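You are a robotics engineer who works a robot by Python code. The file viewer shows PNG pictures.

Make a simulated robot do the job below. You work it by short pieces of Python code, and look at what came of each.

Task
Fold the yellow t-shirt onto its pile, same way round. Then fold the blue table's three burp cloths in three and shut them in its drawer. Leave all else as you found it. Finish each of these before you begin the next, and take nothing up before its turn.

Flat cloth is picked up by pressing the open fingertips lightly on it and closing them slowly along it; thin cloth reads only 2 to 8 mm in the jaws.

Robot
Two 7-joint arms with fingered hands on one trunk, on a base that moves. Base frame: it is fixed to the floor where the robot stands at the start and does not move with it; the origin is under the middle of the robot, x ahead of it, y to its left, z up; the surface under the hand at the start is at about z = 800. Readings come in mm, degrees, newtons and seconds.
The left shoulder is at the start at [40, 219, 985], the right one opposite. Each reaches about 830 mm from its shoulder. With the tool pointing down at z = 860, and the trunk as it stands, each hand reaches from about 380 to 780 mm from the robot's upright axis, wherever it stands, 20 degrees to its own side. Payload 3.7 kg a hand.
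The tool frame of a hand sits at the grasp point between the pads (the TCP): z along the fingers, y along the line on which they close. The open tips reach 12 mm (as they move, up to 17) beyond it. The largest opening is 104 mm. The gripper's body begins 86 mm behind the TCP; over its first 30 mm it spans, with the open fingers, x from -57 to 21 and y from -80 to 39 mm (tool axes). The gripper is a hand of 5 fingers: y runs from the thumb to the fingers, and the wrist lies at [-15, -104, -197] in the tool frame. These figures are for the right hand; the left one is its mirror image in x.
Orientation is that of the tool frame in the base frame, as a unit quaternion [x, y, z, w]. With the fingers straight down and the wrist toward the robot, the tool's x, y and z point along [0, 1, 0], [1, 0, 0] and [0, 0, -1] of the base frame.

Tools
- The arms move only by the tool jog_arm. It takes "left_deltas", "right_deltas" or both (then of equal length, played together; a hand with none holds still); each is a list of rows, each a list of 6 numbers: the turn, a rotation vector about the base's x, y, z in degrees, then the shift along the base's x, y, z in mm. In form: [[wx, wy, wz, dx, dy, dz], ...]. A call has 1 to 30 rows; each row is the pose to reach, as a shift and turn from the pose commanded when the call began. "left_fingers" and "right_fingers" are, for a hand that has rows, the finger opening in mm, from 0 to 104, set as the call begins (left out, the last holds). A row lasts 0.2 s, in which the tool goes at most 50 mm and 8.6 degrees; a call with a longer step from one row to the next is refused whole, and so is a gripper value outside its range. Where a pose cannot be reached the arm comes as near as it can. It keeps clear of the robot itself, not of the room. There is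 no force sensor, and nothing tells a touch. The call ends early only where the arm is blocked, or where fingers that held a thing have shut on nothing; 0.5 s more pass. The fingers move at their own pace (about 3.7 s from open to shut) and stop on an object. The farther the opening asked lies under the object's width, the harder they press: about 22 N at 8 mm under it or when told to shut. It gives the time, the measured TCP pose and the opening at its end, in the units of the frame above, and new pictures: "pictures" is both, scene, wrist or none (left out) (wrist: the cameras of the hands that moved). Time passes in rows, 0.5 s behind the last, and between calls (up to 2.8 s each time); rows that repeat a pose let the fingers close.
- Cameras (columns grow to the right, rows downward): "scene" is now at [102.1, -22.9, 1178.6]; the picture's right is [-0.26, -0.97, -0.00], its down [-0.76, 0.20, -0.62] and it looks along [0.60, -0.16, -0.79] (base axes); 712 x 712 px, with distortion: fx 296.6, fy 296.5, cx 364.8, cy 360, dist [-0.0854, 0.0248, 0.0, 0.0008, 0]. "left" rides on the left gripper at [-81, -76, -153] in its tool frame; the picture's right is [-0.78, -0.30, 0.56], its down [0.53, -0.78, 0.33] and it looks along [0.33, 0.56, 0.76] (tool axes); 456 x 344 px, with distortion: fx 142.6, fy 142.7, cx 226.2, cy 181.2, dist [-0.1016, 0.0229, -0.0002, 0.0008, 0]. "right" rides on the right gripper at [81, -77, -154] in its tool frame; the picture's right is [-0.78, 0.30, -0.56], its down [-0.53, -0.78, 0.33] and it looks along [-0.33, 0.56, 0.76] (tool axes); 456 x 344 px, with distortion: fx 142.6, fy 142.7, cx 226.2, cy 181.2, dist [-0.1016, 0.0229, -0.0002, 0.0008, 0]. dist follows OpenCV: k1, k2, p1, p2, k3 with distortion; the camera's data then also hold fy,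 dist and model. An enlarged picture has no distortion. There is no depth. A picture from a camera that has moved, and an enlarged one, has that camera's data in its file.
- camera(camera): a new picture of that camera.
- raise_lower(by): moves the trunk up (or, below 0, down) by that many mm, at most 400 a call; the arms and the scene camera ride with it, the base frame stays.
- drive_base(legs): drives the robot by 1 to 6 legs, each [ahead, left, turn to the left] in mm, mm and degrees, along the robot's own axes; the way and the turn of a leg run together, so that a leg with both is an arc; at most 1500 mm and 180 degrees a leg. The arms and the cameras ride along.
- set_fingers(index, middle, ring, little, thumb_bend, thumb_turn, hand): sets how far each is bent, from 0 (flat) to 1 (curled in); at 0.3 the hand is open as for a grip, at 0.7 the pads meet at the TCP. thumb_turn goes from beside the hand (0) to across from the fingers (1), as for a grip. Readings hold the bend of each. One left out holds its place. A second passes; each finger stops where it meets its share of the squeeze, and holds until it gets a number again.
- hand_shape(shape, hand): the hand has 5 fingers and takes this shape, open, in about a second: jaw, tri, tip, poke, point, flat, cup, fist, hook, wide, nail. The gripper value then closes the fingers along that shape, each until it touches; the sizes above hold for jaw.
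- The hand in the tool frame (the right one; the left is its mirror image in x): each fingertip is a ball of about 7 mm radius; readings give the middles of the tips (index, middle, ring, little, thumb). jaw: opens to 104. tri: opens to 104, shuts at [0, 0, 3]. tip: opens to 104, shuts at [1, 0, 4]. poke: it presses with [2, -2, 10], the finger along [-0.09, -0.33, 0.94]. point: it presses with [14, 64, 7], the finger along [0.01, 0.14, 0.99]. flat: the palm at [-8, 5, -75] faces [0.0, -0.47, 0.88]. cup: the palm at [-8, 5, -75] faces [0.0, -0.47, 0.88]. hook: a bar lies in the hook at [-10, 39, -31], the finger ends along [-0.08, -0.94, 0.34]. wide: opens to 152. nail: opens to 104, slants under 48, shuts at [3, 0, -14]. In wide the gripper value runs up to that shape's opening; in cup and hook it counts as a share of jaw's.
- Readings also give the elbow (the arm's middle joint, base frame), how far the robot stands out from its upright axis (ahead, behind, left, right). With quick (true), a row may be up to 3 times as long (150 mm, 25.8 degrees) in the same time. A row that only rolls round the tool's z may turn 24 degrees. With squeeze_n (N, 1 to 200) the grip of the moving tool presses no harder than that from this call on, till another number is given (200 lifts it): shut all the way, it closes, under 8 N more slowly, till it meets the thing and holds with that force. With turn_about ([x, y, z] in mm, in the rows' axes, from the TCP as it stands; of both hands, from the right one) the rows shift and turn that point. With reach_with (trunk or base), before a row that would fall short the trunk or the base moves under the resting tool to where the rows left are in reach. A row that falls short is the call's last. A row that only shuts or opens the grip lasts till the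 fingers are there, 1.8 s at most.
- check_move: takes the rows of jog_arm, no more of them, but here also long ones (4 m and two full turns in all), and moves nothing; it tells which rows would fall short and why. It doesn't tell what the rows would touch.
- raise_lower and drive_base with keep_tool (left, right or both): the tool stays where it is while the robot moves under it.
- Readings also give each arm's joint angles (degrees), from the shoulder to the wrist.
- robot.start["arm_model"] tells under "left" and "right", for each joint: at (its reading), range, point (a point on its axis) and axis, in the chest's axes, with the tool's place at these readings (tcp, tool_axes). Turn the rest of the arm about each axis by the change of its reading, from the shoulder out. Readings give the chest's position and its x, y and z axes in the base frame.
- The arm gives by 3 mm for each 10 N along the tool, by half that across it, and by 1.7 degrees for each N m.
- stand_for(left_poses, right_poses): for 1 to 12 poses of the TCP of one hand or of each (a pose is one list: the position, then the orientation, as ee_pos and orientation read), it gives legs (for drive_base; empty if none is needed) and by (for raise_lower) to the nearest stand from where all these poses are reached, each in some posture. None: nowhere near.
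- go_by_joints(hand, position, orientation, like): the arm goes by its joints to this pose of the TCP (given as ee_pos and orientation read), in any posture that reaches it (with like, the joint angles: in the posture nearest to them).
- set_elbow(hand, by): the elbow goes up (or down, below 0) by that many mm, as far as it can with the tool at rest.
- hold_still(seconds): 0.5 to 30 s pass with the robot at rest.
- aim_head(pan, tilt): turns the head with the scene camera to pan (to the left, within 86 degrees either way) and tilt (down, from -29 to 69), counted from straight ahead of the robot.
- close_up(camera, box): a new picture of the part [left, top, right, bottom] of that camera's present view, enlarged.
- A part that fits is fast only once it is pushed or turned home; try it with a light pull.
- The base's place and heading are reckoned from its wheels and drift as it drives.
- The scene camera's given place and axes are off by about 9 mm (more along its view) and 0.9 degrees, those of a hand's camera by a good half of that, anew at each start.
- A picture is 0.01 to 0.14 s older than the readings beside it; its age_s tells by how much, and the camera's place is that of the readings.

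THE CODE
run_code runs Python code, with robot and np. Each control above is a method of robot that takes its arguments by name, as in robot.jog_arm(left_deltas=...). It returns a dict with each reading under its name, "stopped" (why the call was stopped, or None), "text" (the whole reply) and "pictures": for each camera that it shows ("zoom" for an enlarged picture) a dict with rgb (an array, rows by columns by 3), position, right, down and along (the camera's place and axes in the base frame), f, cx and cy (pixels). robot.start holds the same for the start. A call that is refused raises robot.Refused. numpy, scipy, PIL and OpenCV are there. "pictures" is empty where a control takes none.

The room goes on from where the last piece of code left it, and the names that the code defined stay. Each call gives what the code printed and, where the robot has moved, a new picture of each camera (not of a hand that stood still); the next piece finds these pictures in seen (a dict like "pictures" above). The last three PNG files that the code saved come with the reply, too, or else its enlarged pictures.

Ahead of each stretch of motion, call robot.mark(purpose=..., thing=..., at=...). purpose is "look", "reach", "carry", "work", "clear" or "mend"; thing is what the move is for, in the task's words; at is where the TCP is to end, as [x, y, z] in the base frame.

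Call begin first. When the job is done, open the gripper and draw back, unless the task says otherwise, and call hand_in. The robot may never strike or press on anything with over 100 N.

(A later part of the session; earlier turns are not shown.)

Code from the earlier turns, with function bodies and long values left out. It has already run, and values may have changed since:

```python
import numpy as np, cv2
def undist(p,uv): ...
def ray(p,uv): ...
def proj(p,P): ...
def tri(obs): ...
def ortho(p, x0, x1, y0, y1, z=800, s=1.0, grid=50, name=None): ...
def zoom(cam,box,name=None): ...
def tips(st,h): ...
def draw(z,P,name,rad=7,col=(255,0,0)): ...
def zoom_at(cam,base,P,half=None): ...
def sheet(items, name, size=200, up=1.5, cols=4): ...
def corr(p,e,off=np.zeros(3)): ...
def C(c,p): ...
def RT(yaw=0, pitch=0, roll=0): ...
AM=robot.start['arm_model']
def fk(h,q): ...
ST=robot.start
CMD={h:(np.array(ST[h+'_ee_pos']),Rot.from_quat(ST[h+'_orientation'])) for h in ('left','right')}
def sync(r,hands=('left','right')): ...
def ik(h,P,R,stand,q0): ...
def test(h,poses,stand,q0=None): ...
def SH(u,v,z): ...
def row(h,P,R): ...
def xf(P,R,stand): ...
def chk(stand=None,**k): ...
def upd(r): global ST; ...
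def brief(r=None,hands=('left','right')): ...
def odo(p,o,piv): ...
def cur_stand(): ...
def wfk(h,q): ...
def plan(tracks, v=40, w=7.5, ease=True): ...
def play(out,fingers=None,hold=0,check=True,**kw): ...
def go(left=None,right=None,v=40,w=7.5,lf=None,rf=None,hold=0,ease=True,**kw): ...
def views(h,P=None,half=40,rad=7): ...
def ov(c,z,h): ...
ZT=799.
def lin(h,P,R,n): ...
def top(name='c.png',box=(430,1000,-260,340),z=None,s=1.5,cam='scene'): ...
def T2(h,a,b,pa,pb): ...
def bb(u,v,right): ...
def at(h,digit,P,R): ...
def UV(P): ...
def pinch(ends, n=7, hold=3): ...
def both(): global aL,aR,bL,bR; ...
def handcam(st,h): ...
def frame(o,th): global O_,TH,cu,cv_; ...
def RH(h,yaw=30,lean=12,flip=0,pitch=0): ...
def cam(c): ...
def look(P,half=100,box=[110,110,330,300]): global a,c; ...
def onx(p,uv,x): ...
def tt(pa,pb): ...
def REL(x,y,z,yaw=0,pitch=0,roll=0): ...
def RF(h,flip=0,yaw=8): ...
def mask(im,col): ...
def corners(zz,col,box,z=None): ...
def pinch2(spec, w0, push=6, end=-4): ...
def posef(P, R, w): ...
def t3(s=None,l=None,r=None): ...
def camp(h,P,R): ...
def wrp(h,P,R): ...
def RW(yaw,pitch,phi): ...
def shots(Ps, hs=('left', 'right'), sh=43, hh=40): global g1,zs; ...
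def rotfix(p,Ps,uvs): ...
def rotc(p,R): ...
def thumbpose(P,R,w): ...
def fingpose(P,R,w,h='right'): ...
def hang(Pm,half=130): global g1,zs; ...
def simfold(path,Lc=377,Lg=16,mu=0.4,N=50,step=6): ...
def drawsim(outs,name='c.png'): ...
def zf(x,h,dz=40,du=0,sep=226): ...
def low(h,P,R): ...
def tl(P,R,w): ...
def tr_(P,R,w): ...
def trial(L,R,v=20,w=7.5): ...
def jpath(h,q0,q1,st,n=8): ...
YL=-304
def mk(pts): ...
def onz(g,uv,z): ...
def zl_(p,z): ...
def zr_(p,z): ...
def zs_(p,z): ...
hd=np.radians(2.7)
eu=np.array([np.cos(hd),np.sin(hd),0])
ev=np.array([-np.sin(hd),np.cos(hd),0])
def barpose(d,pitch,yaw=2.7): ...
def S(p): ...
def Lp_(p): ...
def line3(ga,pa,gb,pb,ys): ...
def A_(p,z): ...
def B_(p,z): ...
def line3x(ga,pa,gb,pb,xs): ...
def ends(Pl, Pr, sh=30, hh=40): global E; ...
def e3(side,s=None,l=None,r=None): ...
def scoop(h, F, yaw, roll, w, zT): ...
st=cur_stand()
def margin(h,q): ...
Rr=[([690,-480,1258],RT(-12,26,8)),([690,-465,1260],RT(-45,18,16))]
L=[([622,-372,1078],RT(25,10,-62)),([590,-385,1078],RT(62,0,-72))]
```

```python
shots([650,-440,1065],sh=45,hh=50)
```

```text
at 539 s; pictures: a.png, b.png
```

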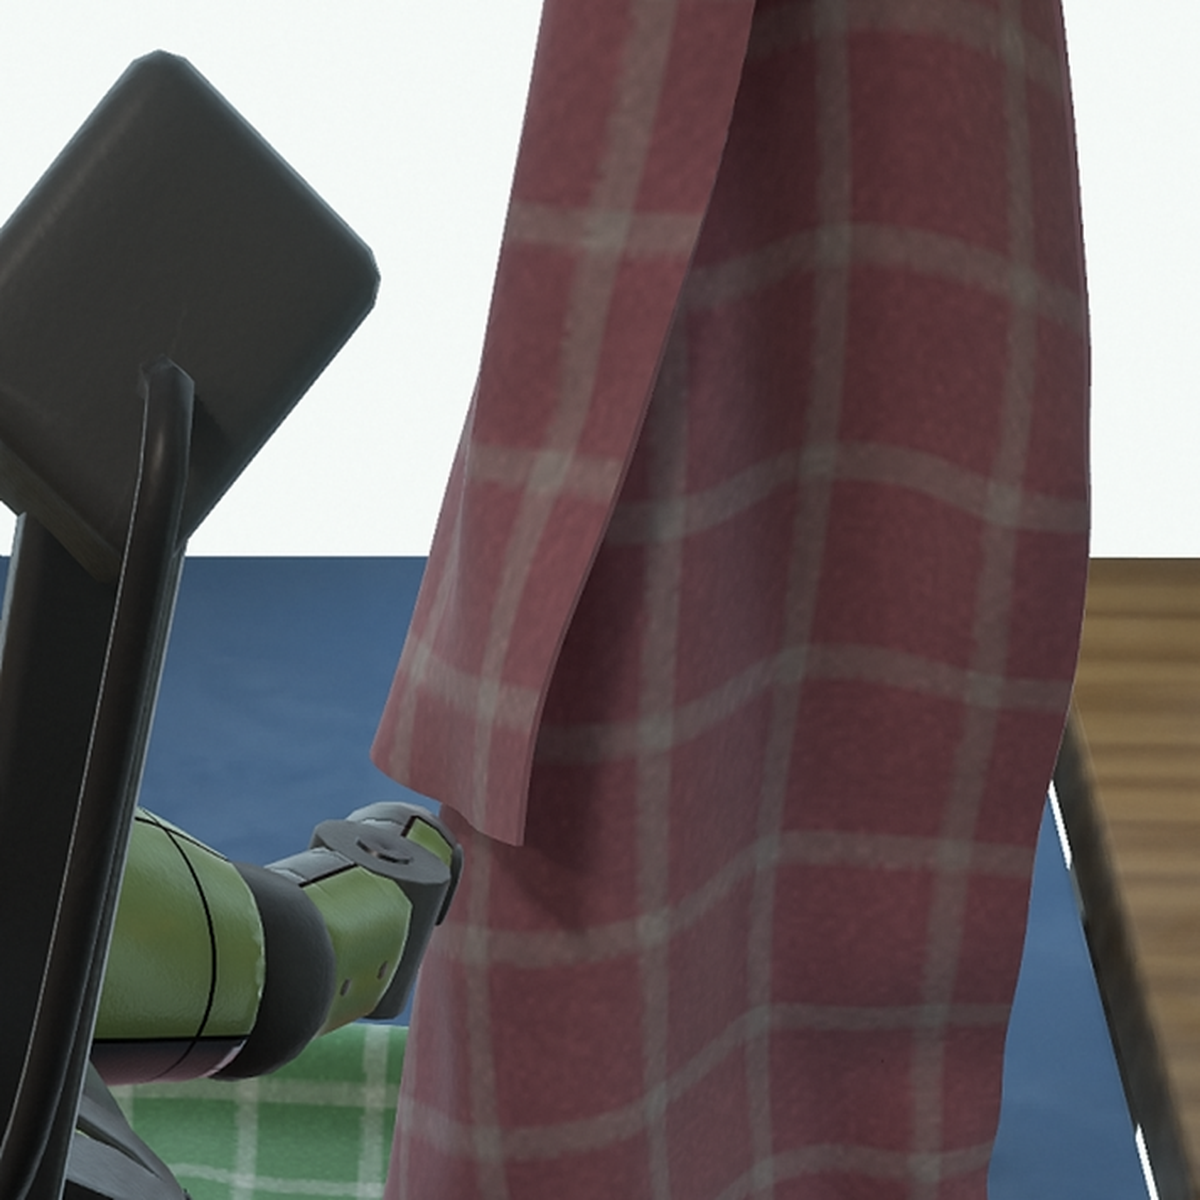

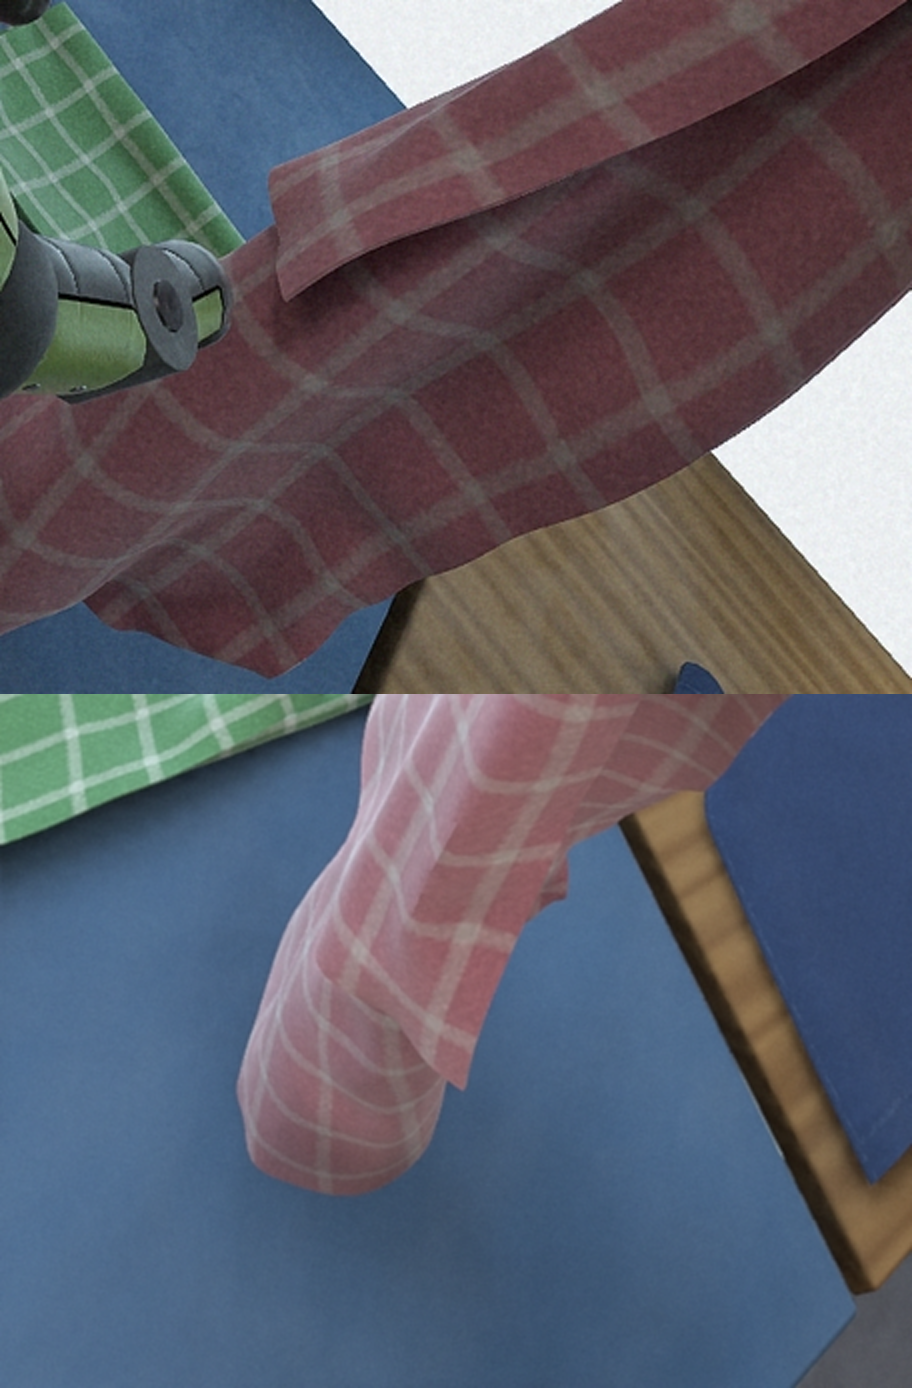

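```python
for nm,s_,l_,r_ in [('corner',(522,845),(286,302),(465,1091)),('X11',(487,697),(335,222),(433,1025)),('X21',(545,470),(470,160),(468,932)),('edge s1',(538,712),(352,258),(476,1050)),('edge s2',(617,482),(497,202),(513,940)),('X12',(415,662),(322,180),(355,950)),('X31',(605,235),(597,90),(503,858)),('body a',(655,738),(410,320),None),('body b',(655,935),(315,385),None),('body c',(480,945),(232,290),None)]:
    print(nm,t3(s=s_,l=l_,r=r_))
print('l thumb',t3(s=(400,865),l=(190,290)),tips(ST,'left')[4].round(0))
```

```text
corner (array([ 639.1, -435.6, 1043.2]), [0.8, 2.3, 2.5])
X11 (array([ 654.8, -430.2, 1055. ]), [0.4, 2.4, 2.8])
X21 (array([ 666.3, -437. , 1081.8]), [1.1, 2.1, 3.2])
edge s1 (array([ 644.8, -436.8, 1059.2]), [0.4, 2.3, 2.6])
edge s2 (array([ 659.5, -445.8, 1083.8]), [0.6, 2.3, 2.9])
X12 (array([ 680.5, -421.6, 1043.8]), [2.2, 2.4, 2.4])
X31 (array([ 673.4, -441.8, 1109.2]), [0.2, 2.9, 3.1])
body a (array([ 675. , -455.8, 1038.5]), [0.6, 0.6])
body b (array([ 680.2, -458.5, 1002. ]), [0.8, 0.8])
body c (array([ 683.9, -430.7,  997. ]), [2.0, 2.0])
l thumb (array([ 591.6, -417.7, 1067.9]), [0.3, 0.3]) [ 578. -416. 1077.]
at 539 s; pictures: none, as the robot has not moved
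```

```python
Rg=RT(80,0,-74); PG=np.array([652,-431,1066.])
L=[(PG-Rg.apply([0,0,45]),Rg)]
print(trial(L+[(PG,Rg)],None))
robot.mark(purpose='mend',thing='pink burp cloth',at=list(PG))
go(left=L,v=16,lf=36,hold=1)
brief(hands=['left']); print(tips(ST,'left').round(0))
shots([630,-432,1065],sh=45,hh=55)
```

```text
(6, 'every row is in reach')
t 540.5 base [64.8, -411.6, 2.9] chest [69.5, -414.4, 1133.5]
left [ 610.1 -424.  1078.1] d [ 0.7 -0.5 -0.3] w 34.2 q [  55.   -9.  -61.   99.  -37. -116.  138.] elb [ 358. -247.  965.]
[[ 620. -400. 1083.]
 [ 614. -400. 1067.]
 [ 607. -398. 1053.]
 [ 592. -393. 1042.]
 [ 608. -450. 1077.]]
at 542 s; pictures: scene, left, a.png, b.png
```

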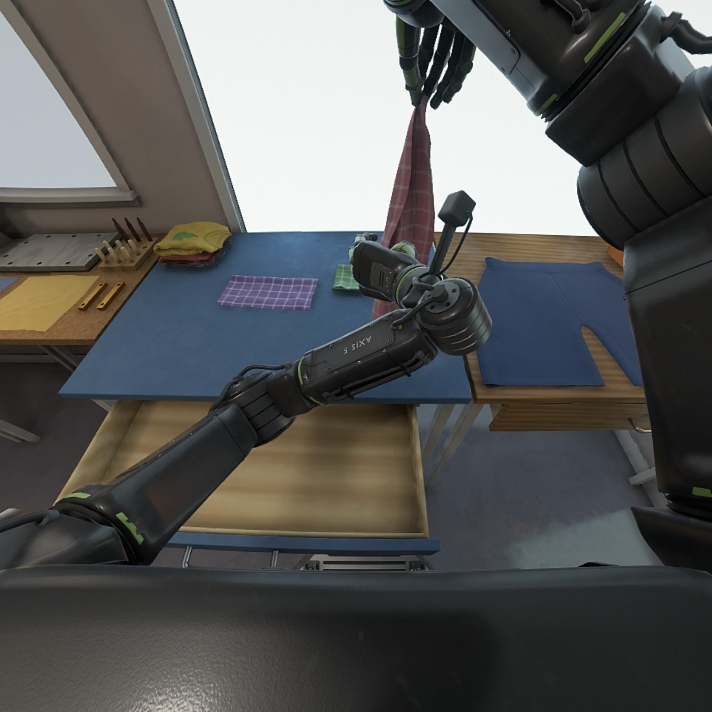

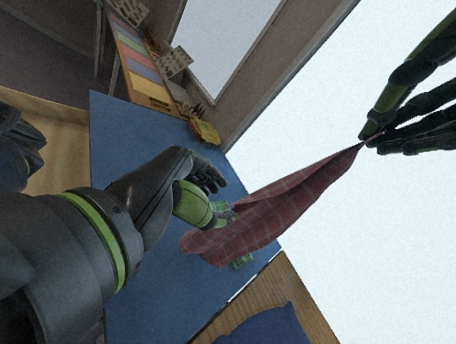

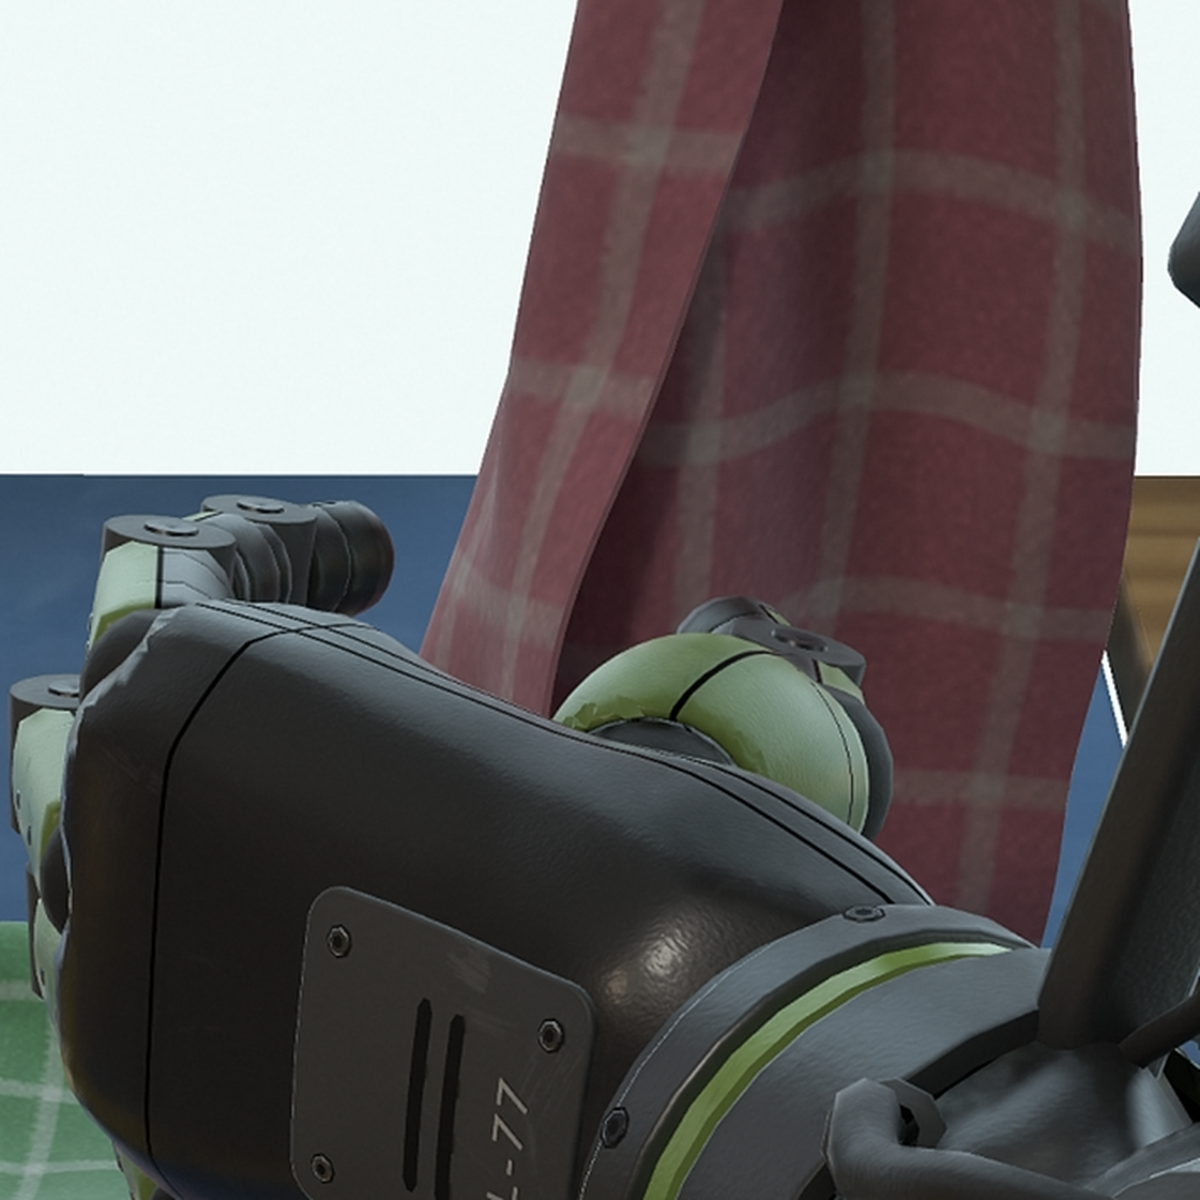

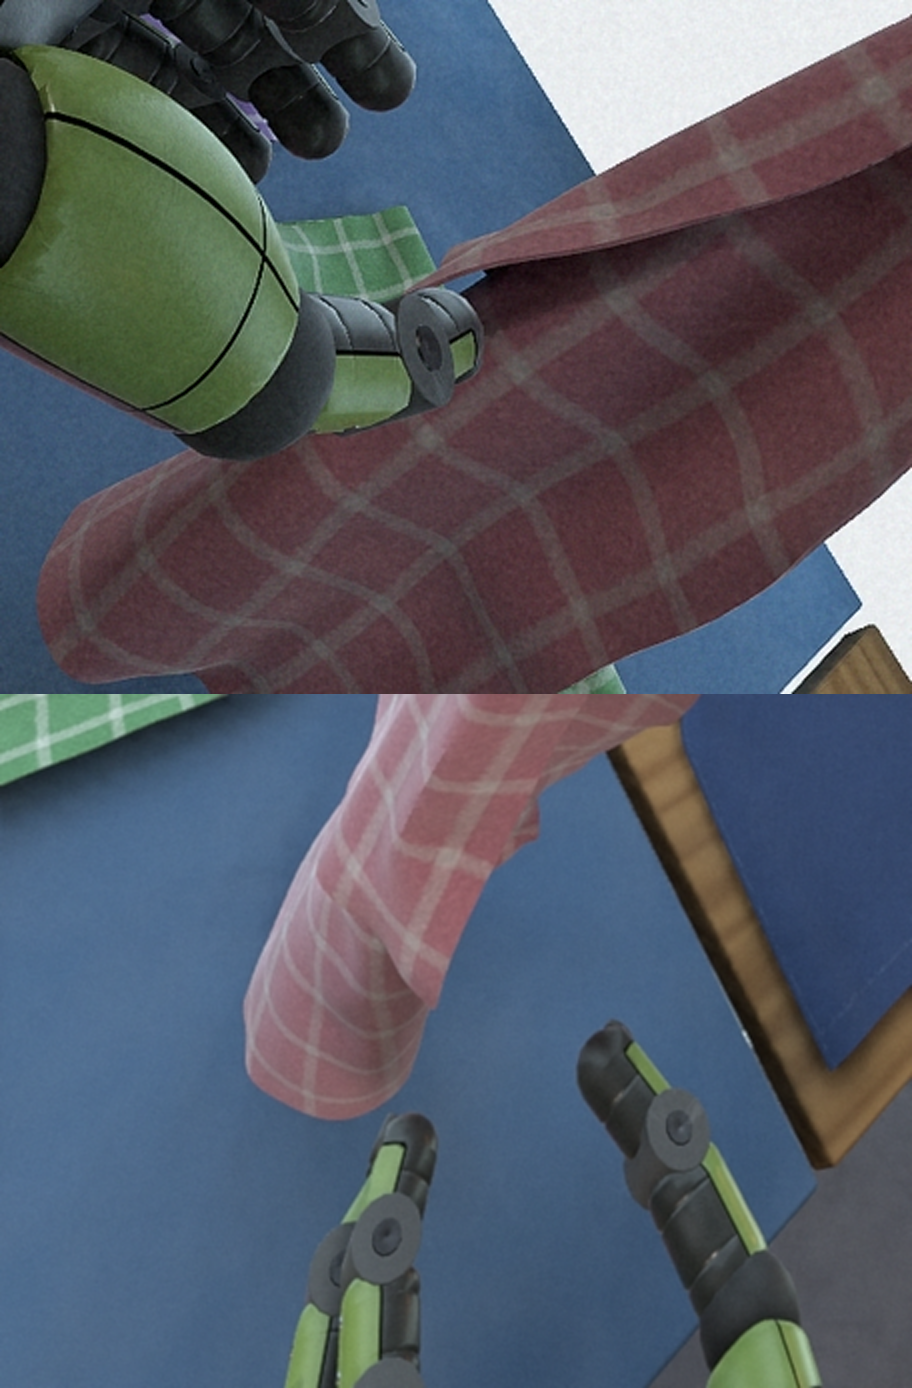

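```python
print('thumb',t3(s=(730,650),l=(442,330),r=(610,1068)))
print('index',t3(s=(345,555),l=(372,72),r=(403,1150)))
print('X21',t3(s=(583,385),l=(597,210),r=(446,858)),'X11',t3(s=(515,612),l=(478,252),r=(414,943)))
print('edge s1',t3(s=(565,625),l=(478,270),r=(447,965)),'edge s2',t3(s=(655,395),l=(612,245),r=(488,868)))
```

```text
thumb (array([ 604.6, -452.2, 1081.4]), [1.9, 1.0, 2.0])
index (array([ 617. , -403.2, 1084.4]), [0.8, 1.4, 2.1])
X21 (array([ 666.1, -433.5, 1081.6]), [0.7, 0.7, 0.9]) X11 (array([ 655.2, -426.5, 1056.1]), [1.2, 1.3, 0.5])
edge s1 (array([ 646.2, -432.4, 1059.9]), [1.0, 1.8, 0.9]) edge s2 (array([ 658.7, -442.6, 1084.4]), [0.3, 0.3, 0.1])
at 542 s; pictures: none, as the robot has not moved
```

```python
PG=np.array([658,-428,1064.])
go(left=[(PG+[0,1,0],Rg)],v=12)
shots([655,-430,1065],sh=45,hh=45)
brief(hands=['left'])
```

```text
t 544.2 base [64.8, -411.6, 2.9] chest [69.7, -414.5, 1132.9]
left [ 659.  -427.9 1063. ] d [ 1.  -0.9 -1. ] w 33.8 q [  63.   -7.  -66.   88.  -26. -111.  150.] elb [ 379. -232.  997.]
at 544 s; pictures: scene, left, a.png, b.png
```

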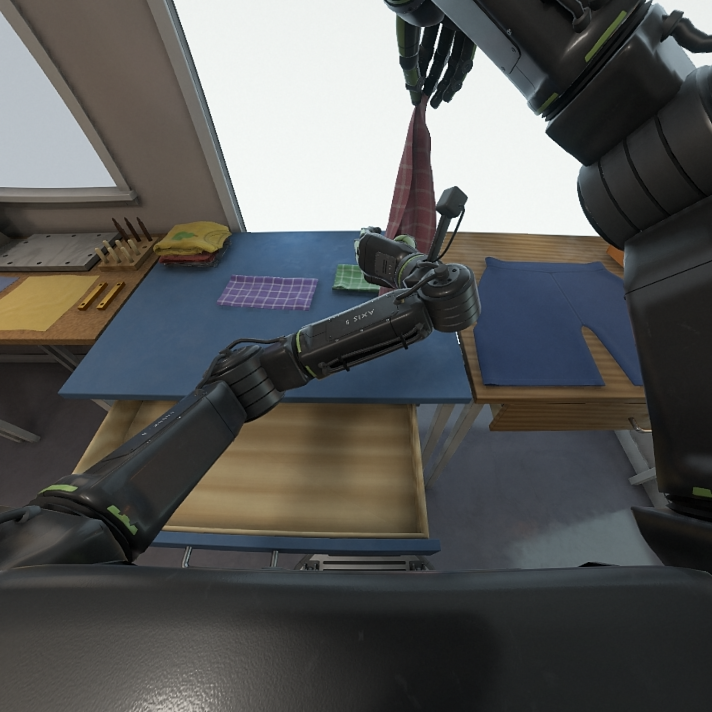

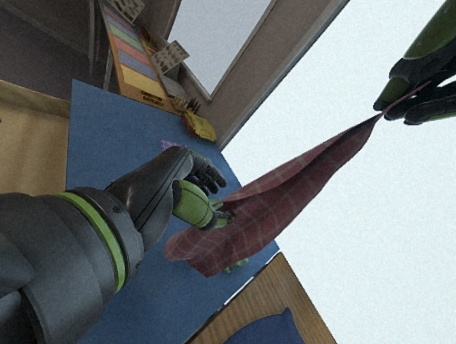

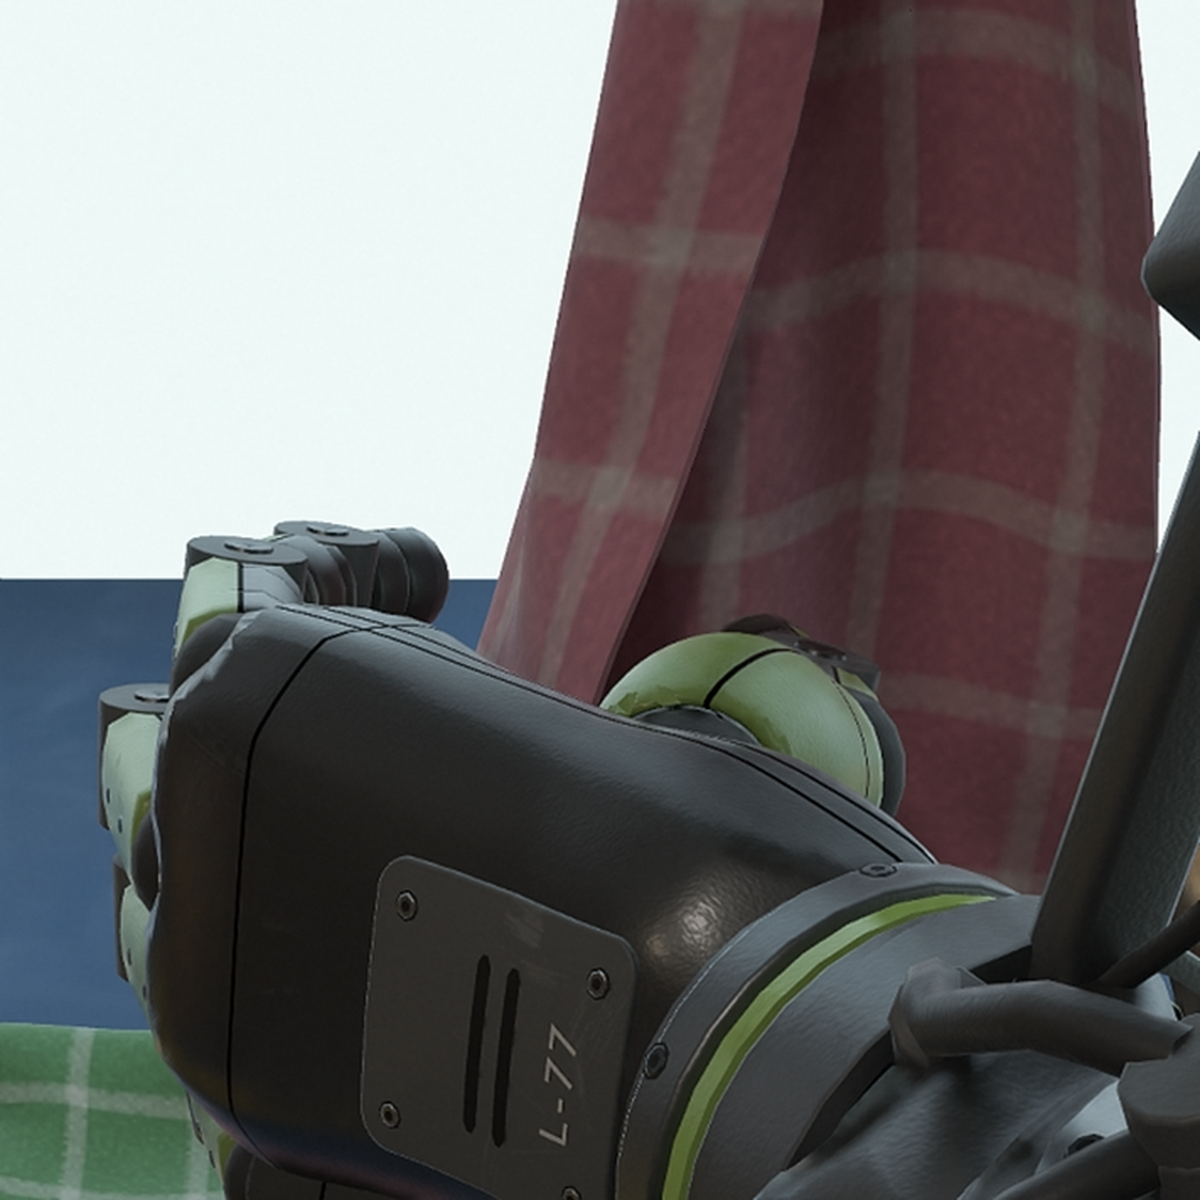

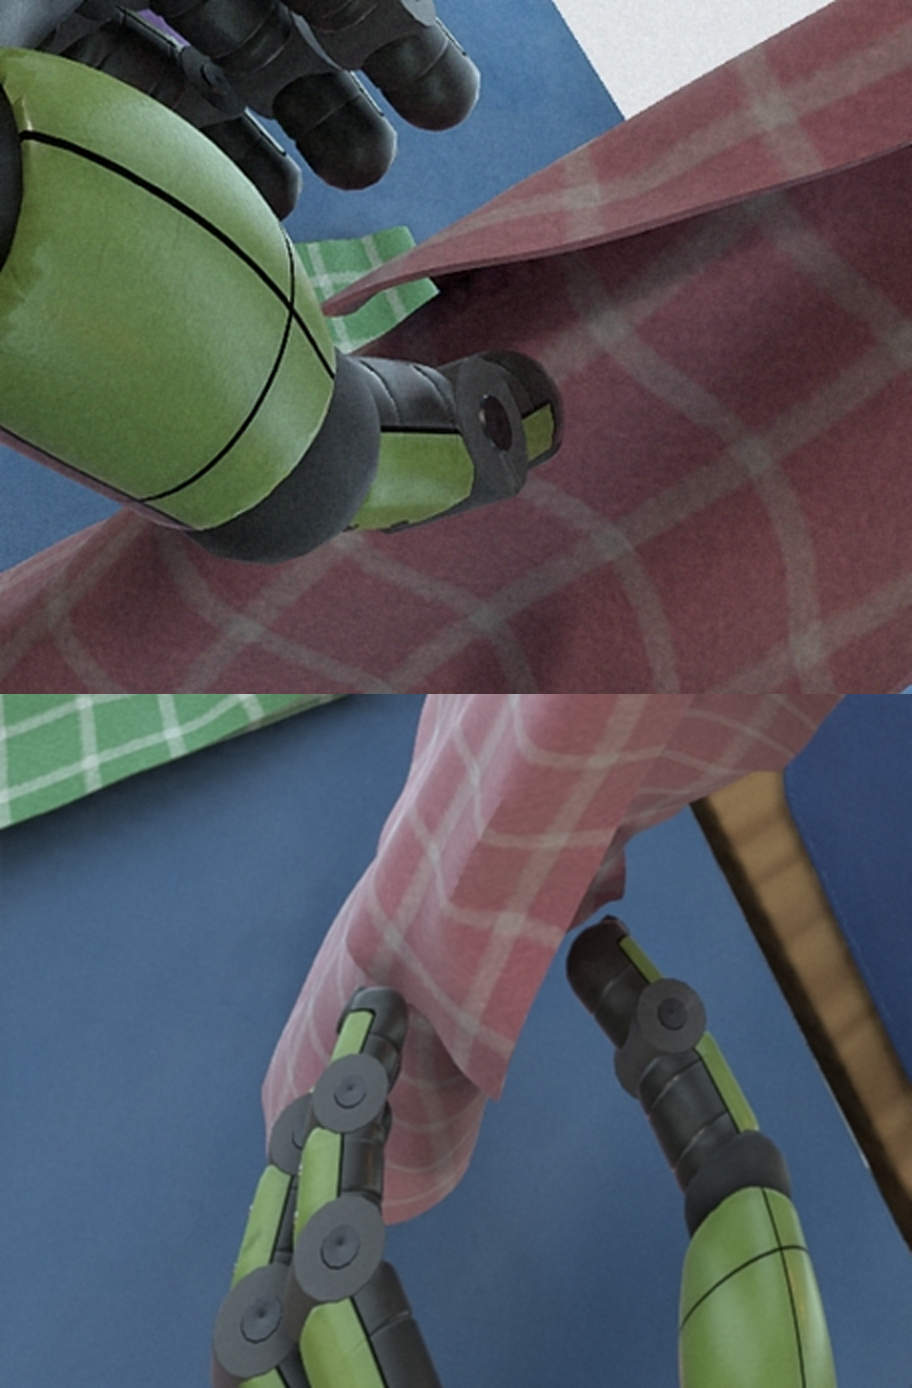

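```python
P,R=CMD['left']
play({'left':[(P+[1,-0.4*k,0],R) for k in range(1,8)]},{'left':0},hold=3)
print(ST['left_fingertips'])
L=[([668,-385,1085],RT(42,10,-62)),([680,-340,1140],RT(10,24,-40)),([688,-320,1208],RT(-12,33,-12))]
Rr=[([690,-480,1245],RT(-15,26,12)),([690,-505,1228],RT(8,31,13)),([693,-514,1215],RT(22,33,14))]
print(trial(L,Rr,v=20))
print([round(np.linalg.norm(camp('left',*a)-camp('right',*b))) for a,b in zip(L,Rr)])
go(left=L,right=Rr,v=20,hold=3)
brief()
shots([700,-420,1010],sh=135,hh=150)
```

```text
[[-7.1, 2.6, 4.6], [12.9, 0.3, 3.9], [26.8, 0.4, 0.2], [42.3, 1.8, -12.6], [2.1, -6.8, 3.5]]
(15, 'every row is in reach')
[154, 169, 201]
t 550.8 base [64.8, -411.6, 2.9] chest [69.6, -414.3, 1133.0]
left [ 689.2 -320.  1207.9] d [ 1.2  0.  -0.1] w 0.0 q [106.  36. -79.  92.  61. -51.  53.] elb [ 342.   -9. 1210.]
right [ 694.9 -514.4 1214.5] d [ 1.9 -0.4 -0.5] w 0.0 q [ 92.  43. -58.  90.  72. -55.  31.] elb [ 371. -822. 1155.]
at 553 s; pictures: scene, right, left, a.png, b.png
```

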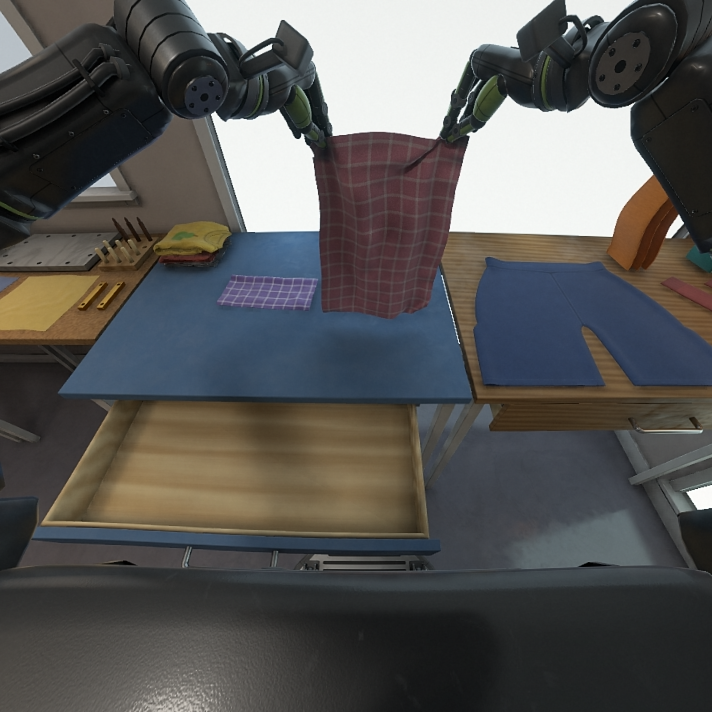

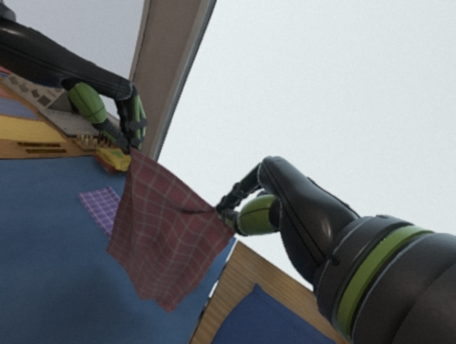

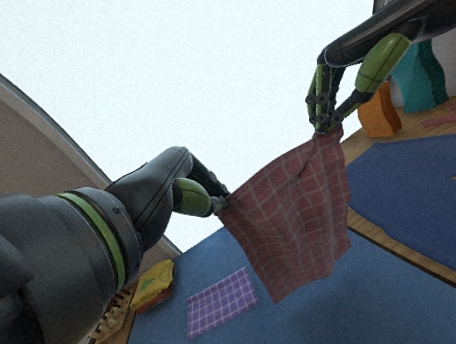

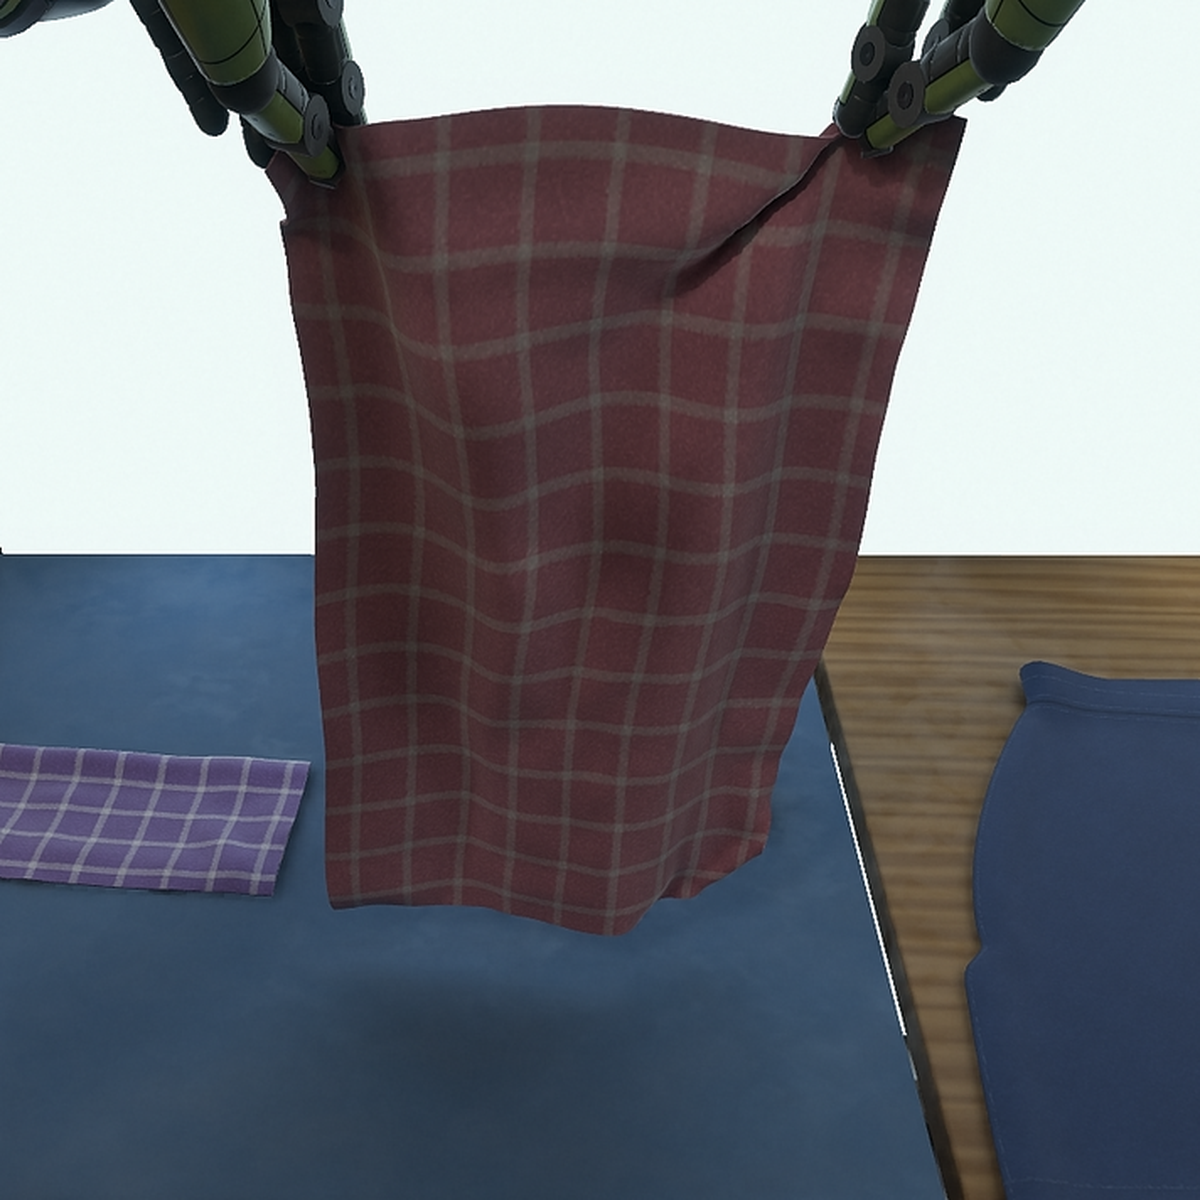

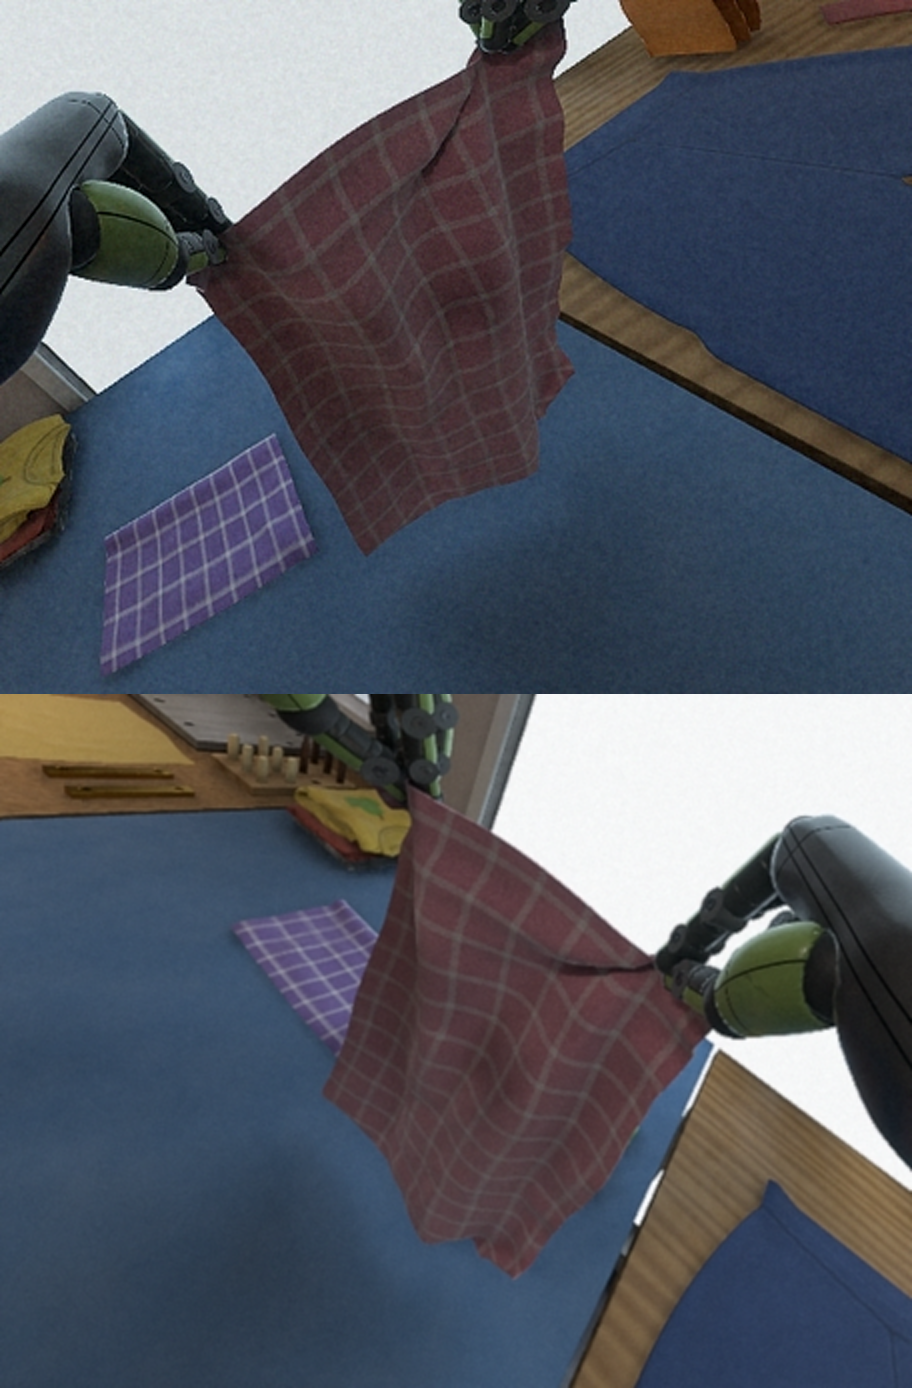

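```python
import inspect
print(YL, hd, eu, ev)
brief()
c=cam('scene')
from PIL import Image
Image.fromarray(c['rgb']).save('/tmp/s.png')
```

```text
-304 0.0471238898038469 [1. 0. 0.] [-0.  1.  0.]
t 550.8 base [64.8, -411.6, 2.9] chest [69.6, -414.3, 1133.0]
left [ 689.2 -320.  1207.9] d [ 1.2  0.  -0.1] w 0.0 q [106.  36. -79.  92.  61. -51.  53.] elb [ 342.   -9. 1210.]
right [ 694.9 -514.4 1214.5] d [ 1.9 -0.4 -0.5] w 0.0 q [ 92.  43. -58.  90.  72. -55.  31.] elb [ 371. -822. 1155.]
at 556 s; pictures: s.png
```

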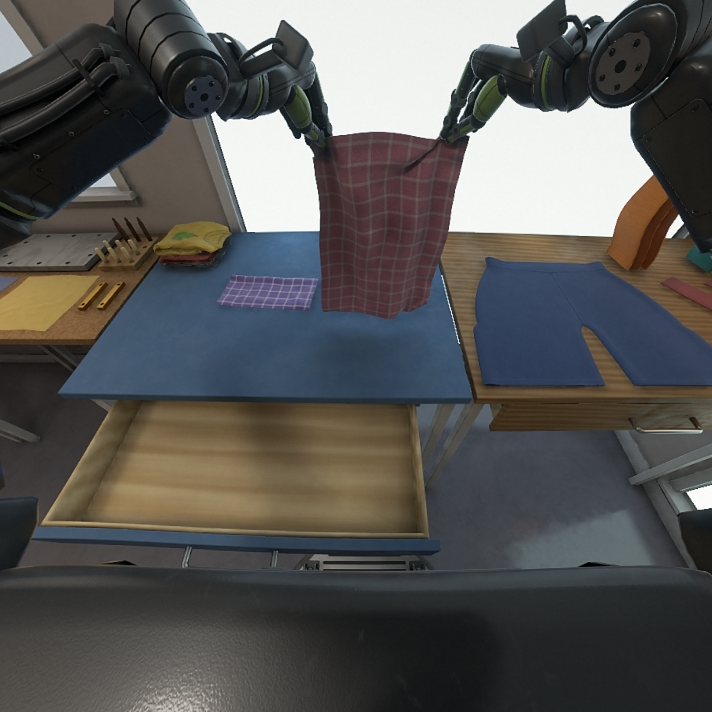

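```python
YL=-310
def mk2(pts,sep=195,du=-4,dz=-7):
    L=[];Rr=[]
    for (x,h,pl,pr) in pts:
        a,b=zf(x,h,dz=dz,du=du,sep=sep); L.append((a,RT(*pl))); Rr.append((b,RT(*pr)))
    return L,Rr
L1,R1=mk2([(684,372,(-12,33,-12),(22,33,14)),(666,349,(-12,33,-12),(22,33,14)),(604,333,(-14,32,-12),(25,32,16)),(512,251,(-16,31,-12),(28,31,18))])
print(L1[0][0],R1[0][0],L1[-1][0],R1[-1][0]); print(trial(L1,R1))
L2,R2=mk2([(513,239,(-16,31,-12),(28,31,18)),(542,223,(-15,29,-12),(27,29,17)),(636,166,(-13,23,-12),(25,24,14)),(754,120,(-10,16,-12),(22,18,10))])
L3,R3=mk2([(762,91,(-10,18,-12),(22,20,10)),(733,68,(-11,24,-12),(22,26,12)),(668,47,(-13,33,-12),(23,35,14)),(614,32,(-14,40,-12),(24,42,15))])
print(trial(L1+L2+L3,R1+R2+R3))
hang([690,-420,900],120)
```

```text
[ 684.  -320.2 1171. ] [ 689.2 -515.2 1178. ] [ 512.  -328.3 1050. ] [ 517.2 -523.3 1057. ]
(14, 'every row is in reach')
(38, 'every row is in reach')
at 559 s; pictures: scene, a.png
```

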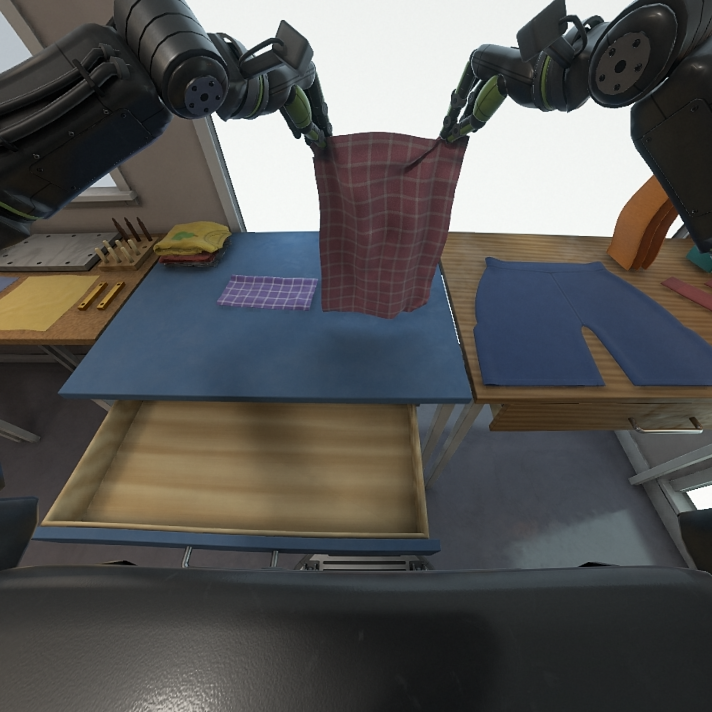

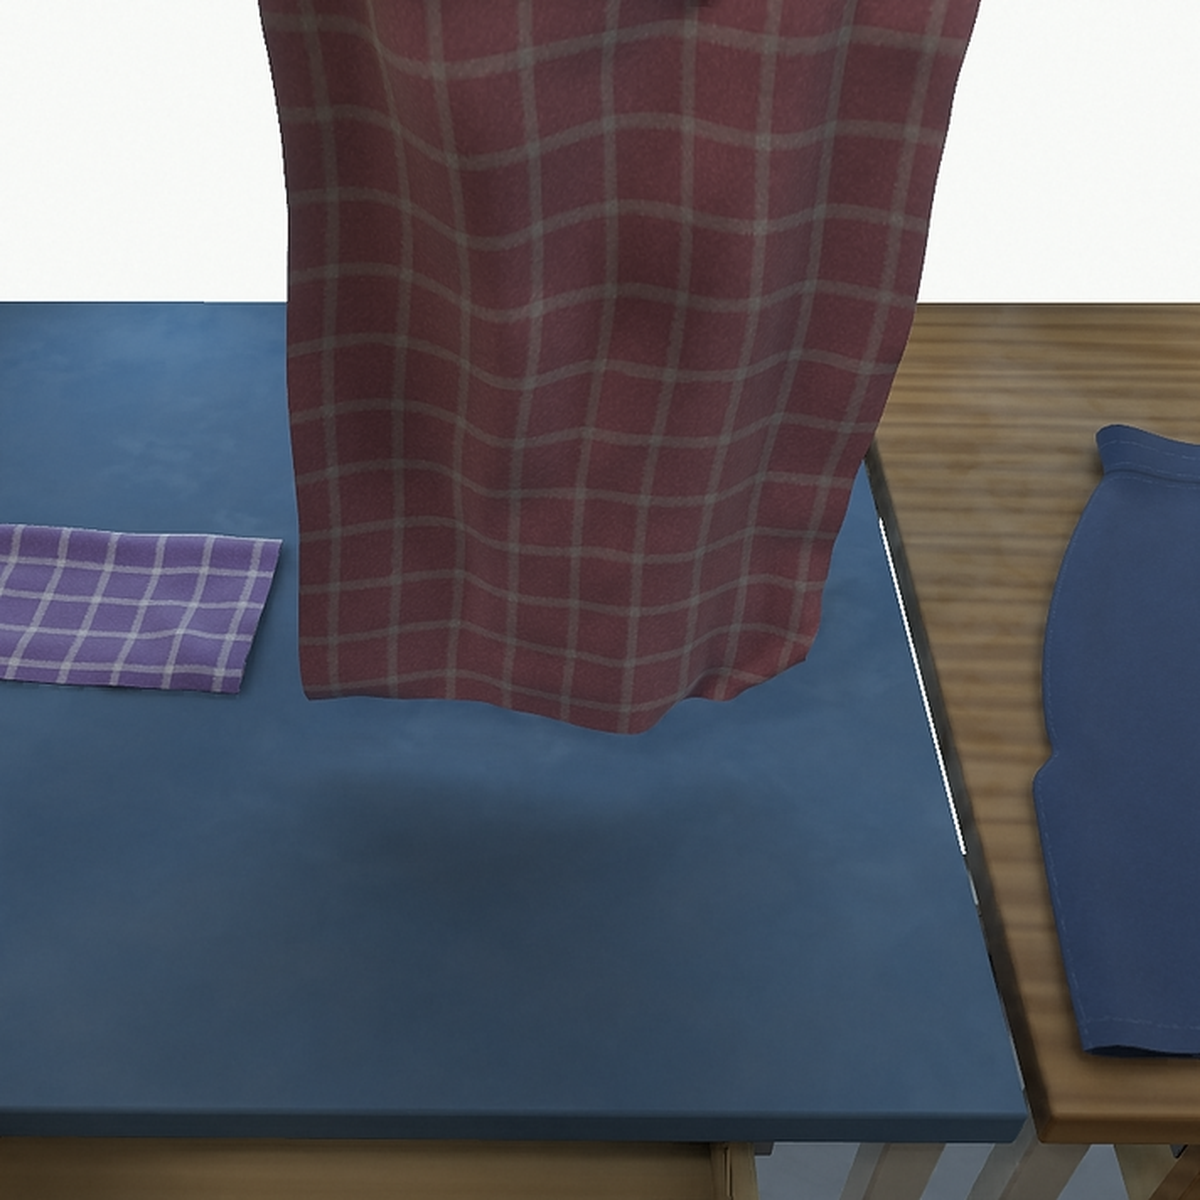

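View /tmp/s.png

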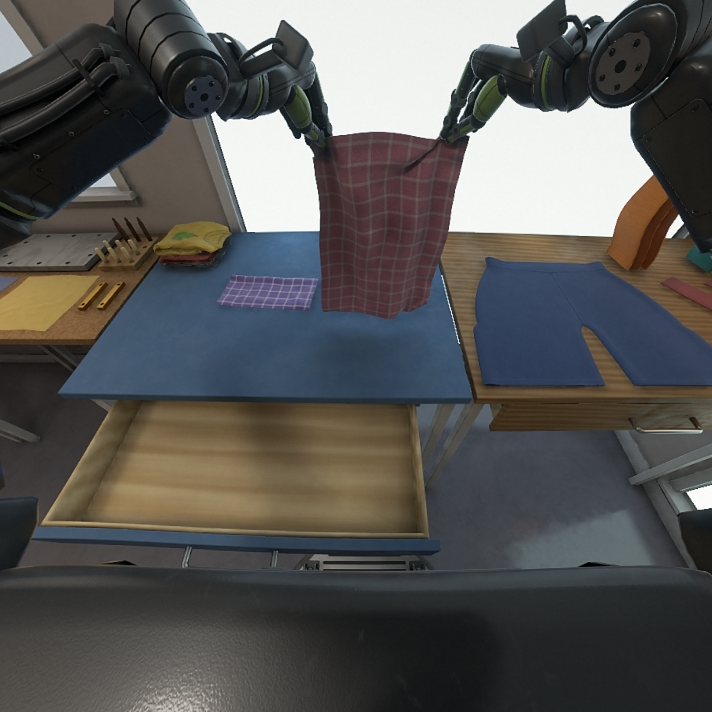

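```python
robot.mark(purpose='work',thing='pink burp cloth',at=[float(v) for v in L1[-1][0]])
go(left=L1[:3],right=R1[:3],v=20)
brief()
hang([670,-420,830],90)
print(np.round(zs_((600,600),ZT)))
```

```text
t 561.4 base [64.8, -411.6, 2.9] chest [68.7, -414.3, 1132.9]
left [ 605.5 -324.8 1131.6] d [ 1.5 -0.8 -0.4] w 0.0 q [ 99.  46. -79. 116.  49. -55.  68.] elb [ 313.   34. 1172.]
right [ 611.4 -519.1 1138.1] d [ 2.2 -0.2 -0.9] w 0.0 q [ 82.  58. -58. 114.  69. -49.  40.] elb [ 317. -878. 1117.]
[ 711. -424.  799.]
at 562 s; pictures: scene, right, left, a.png
```

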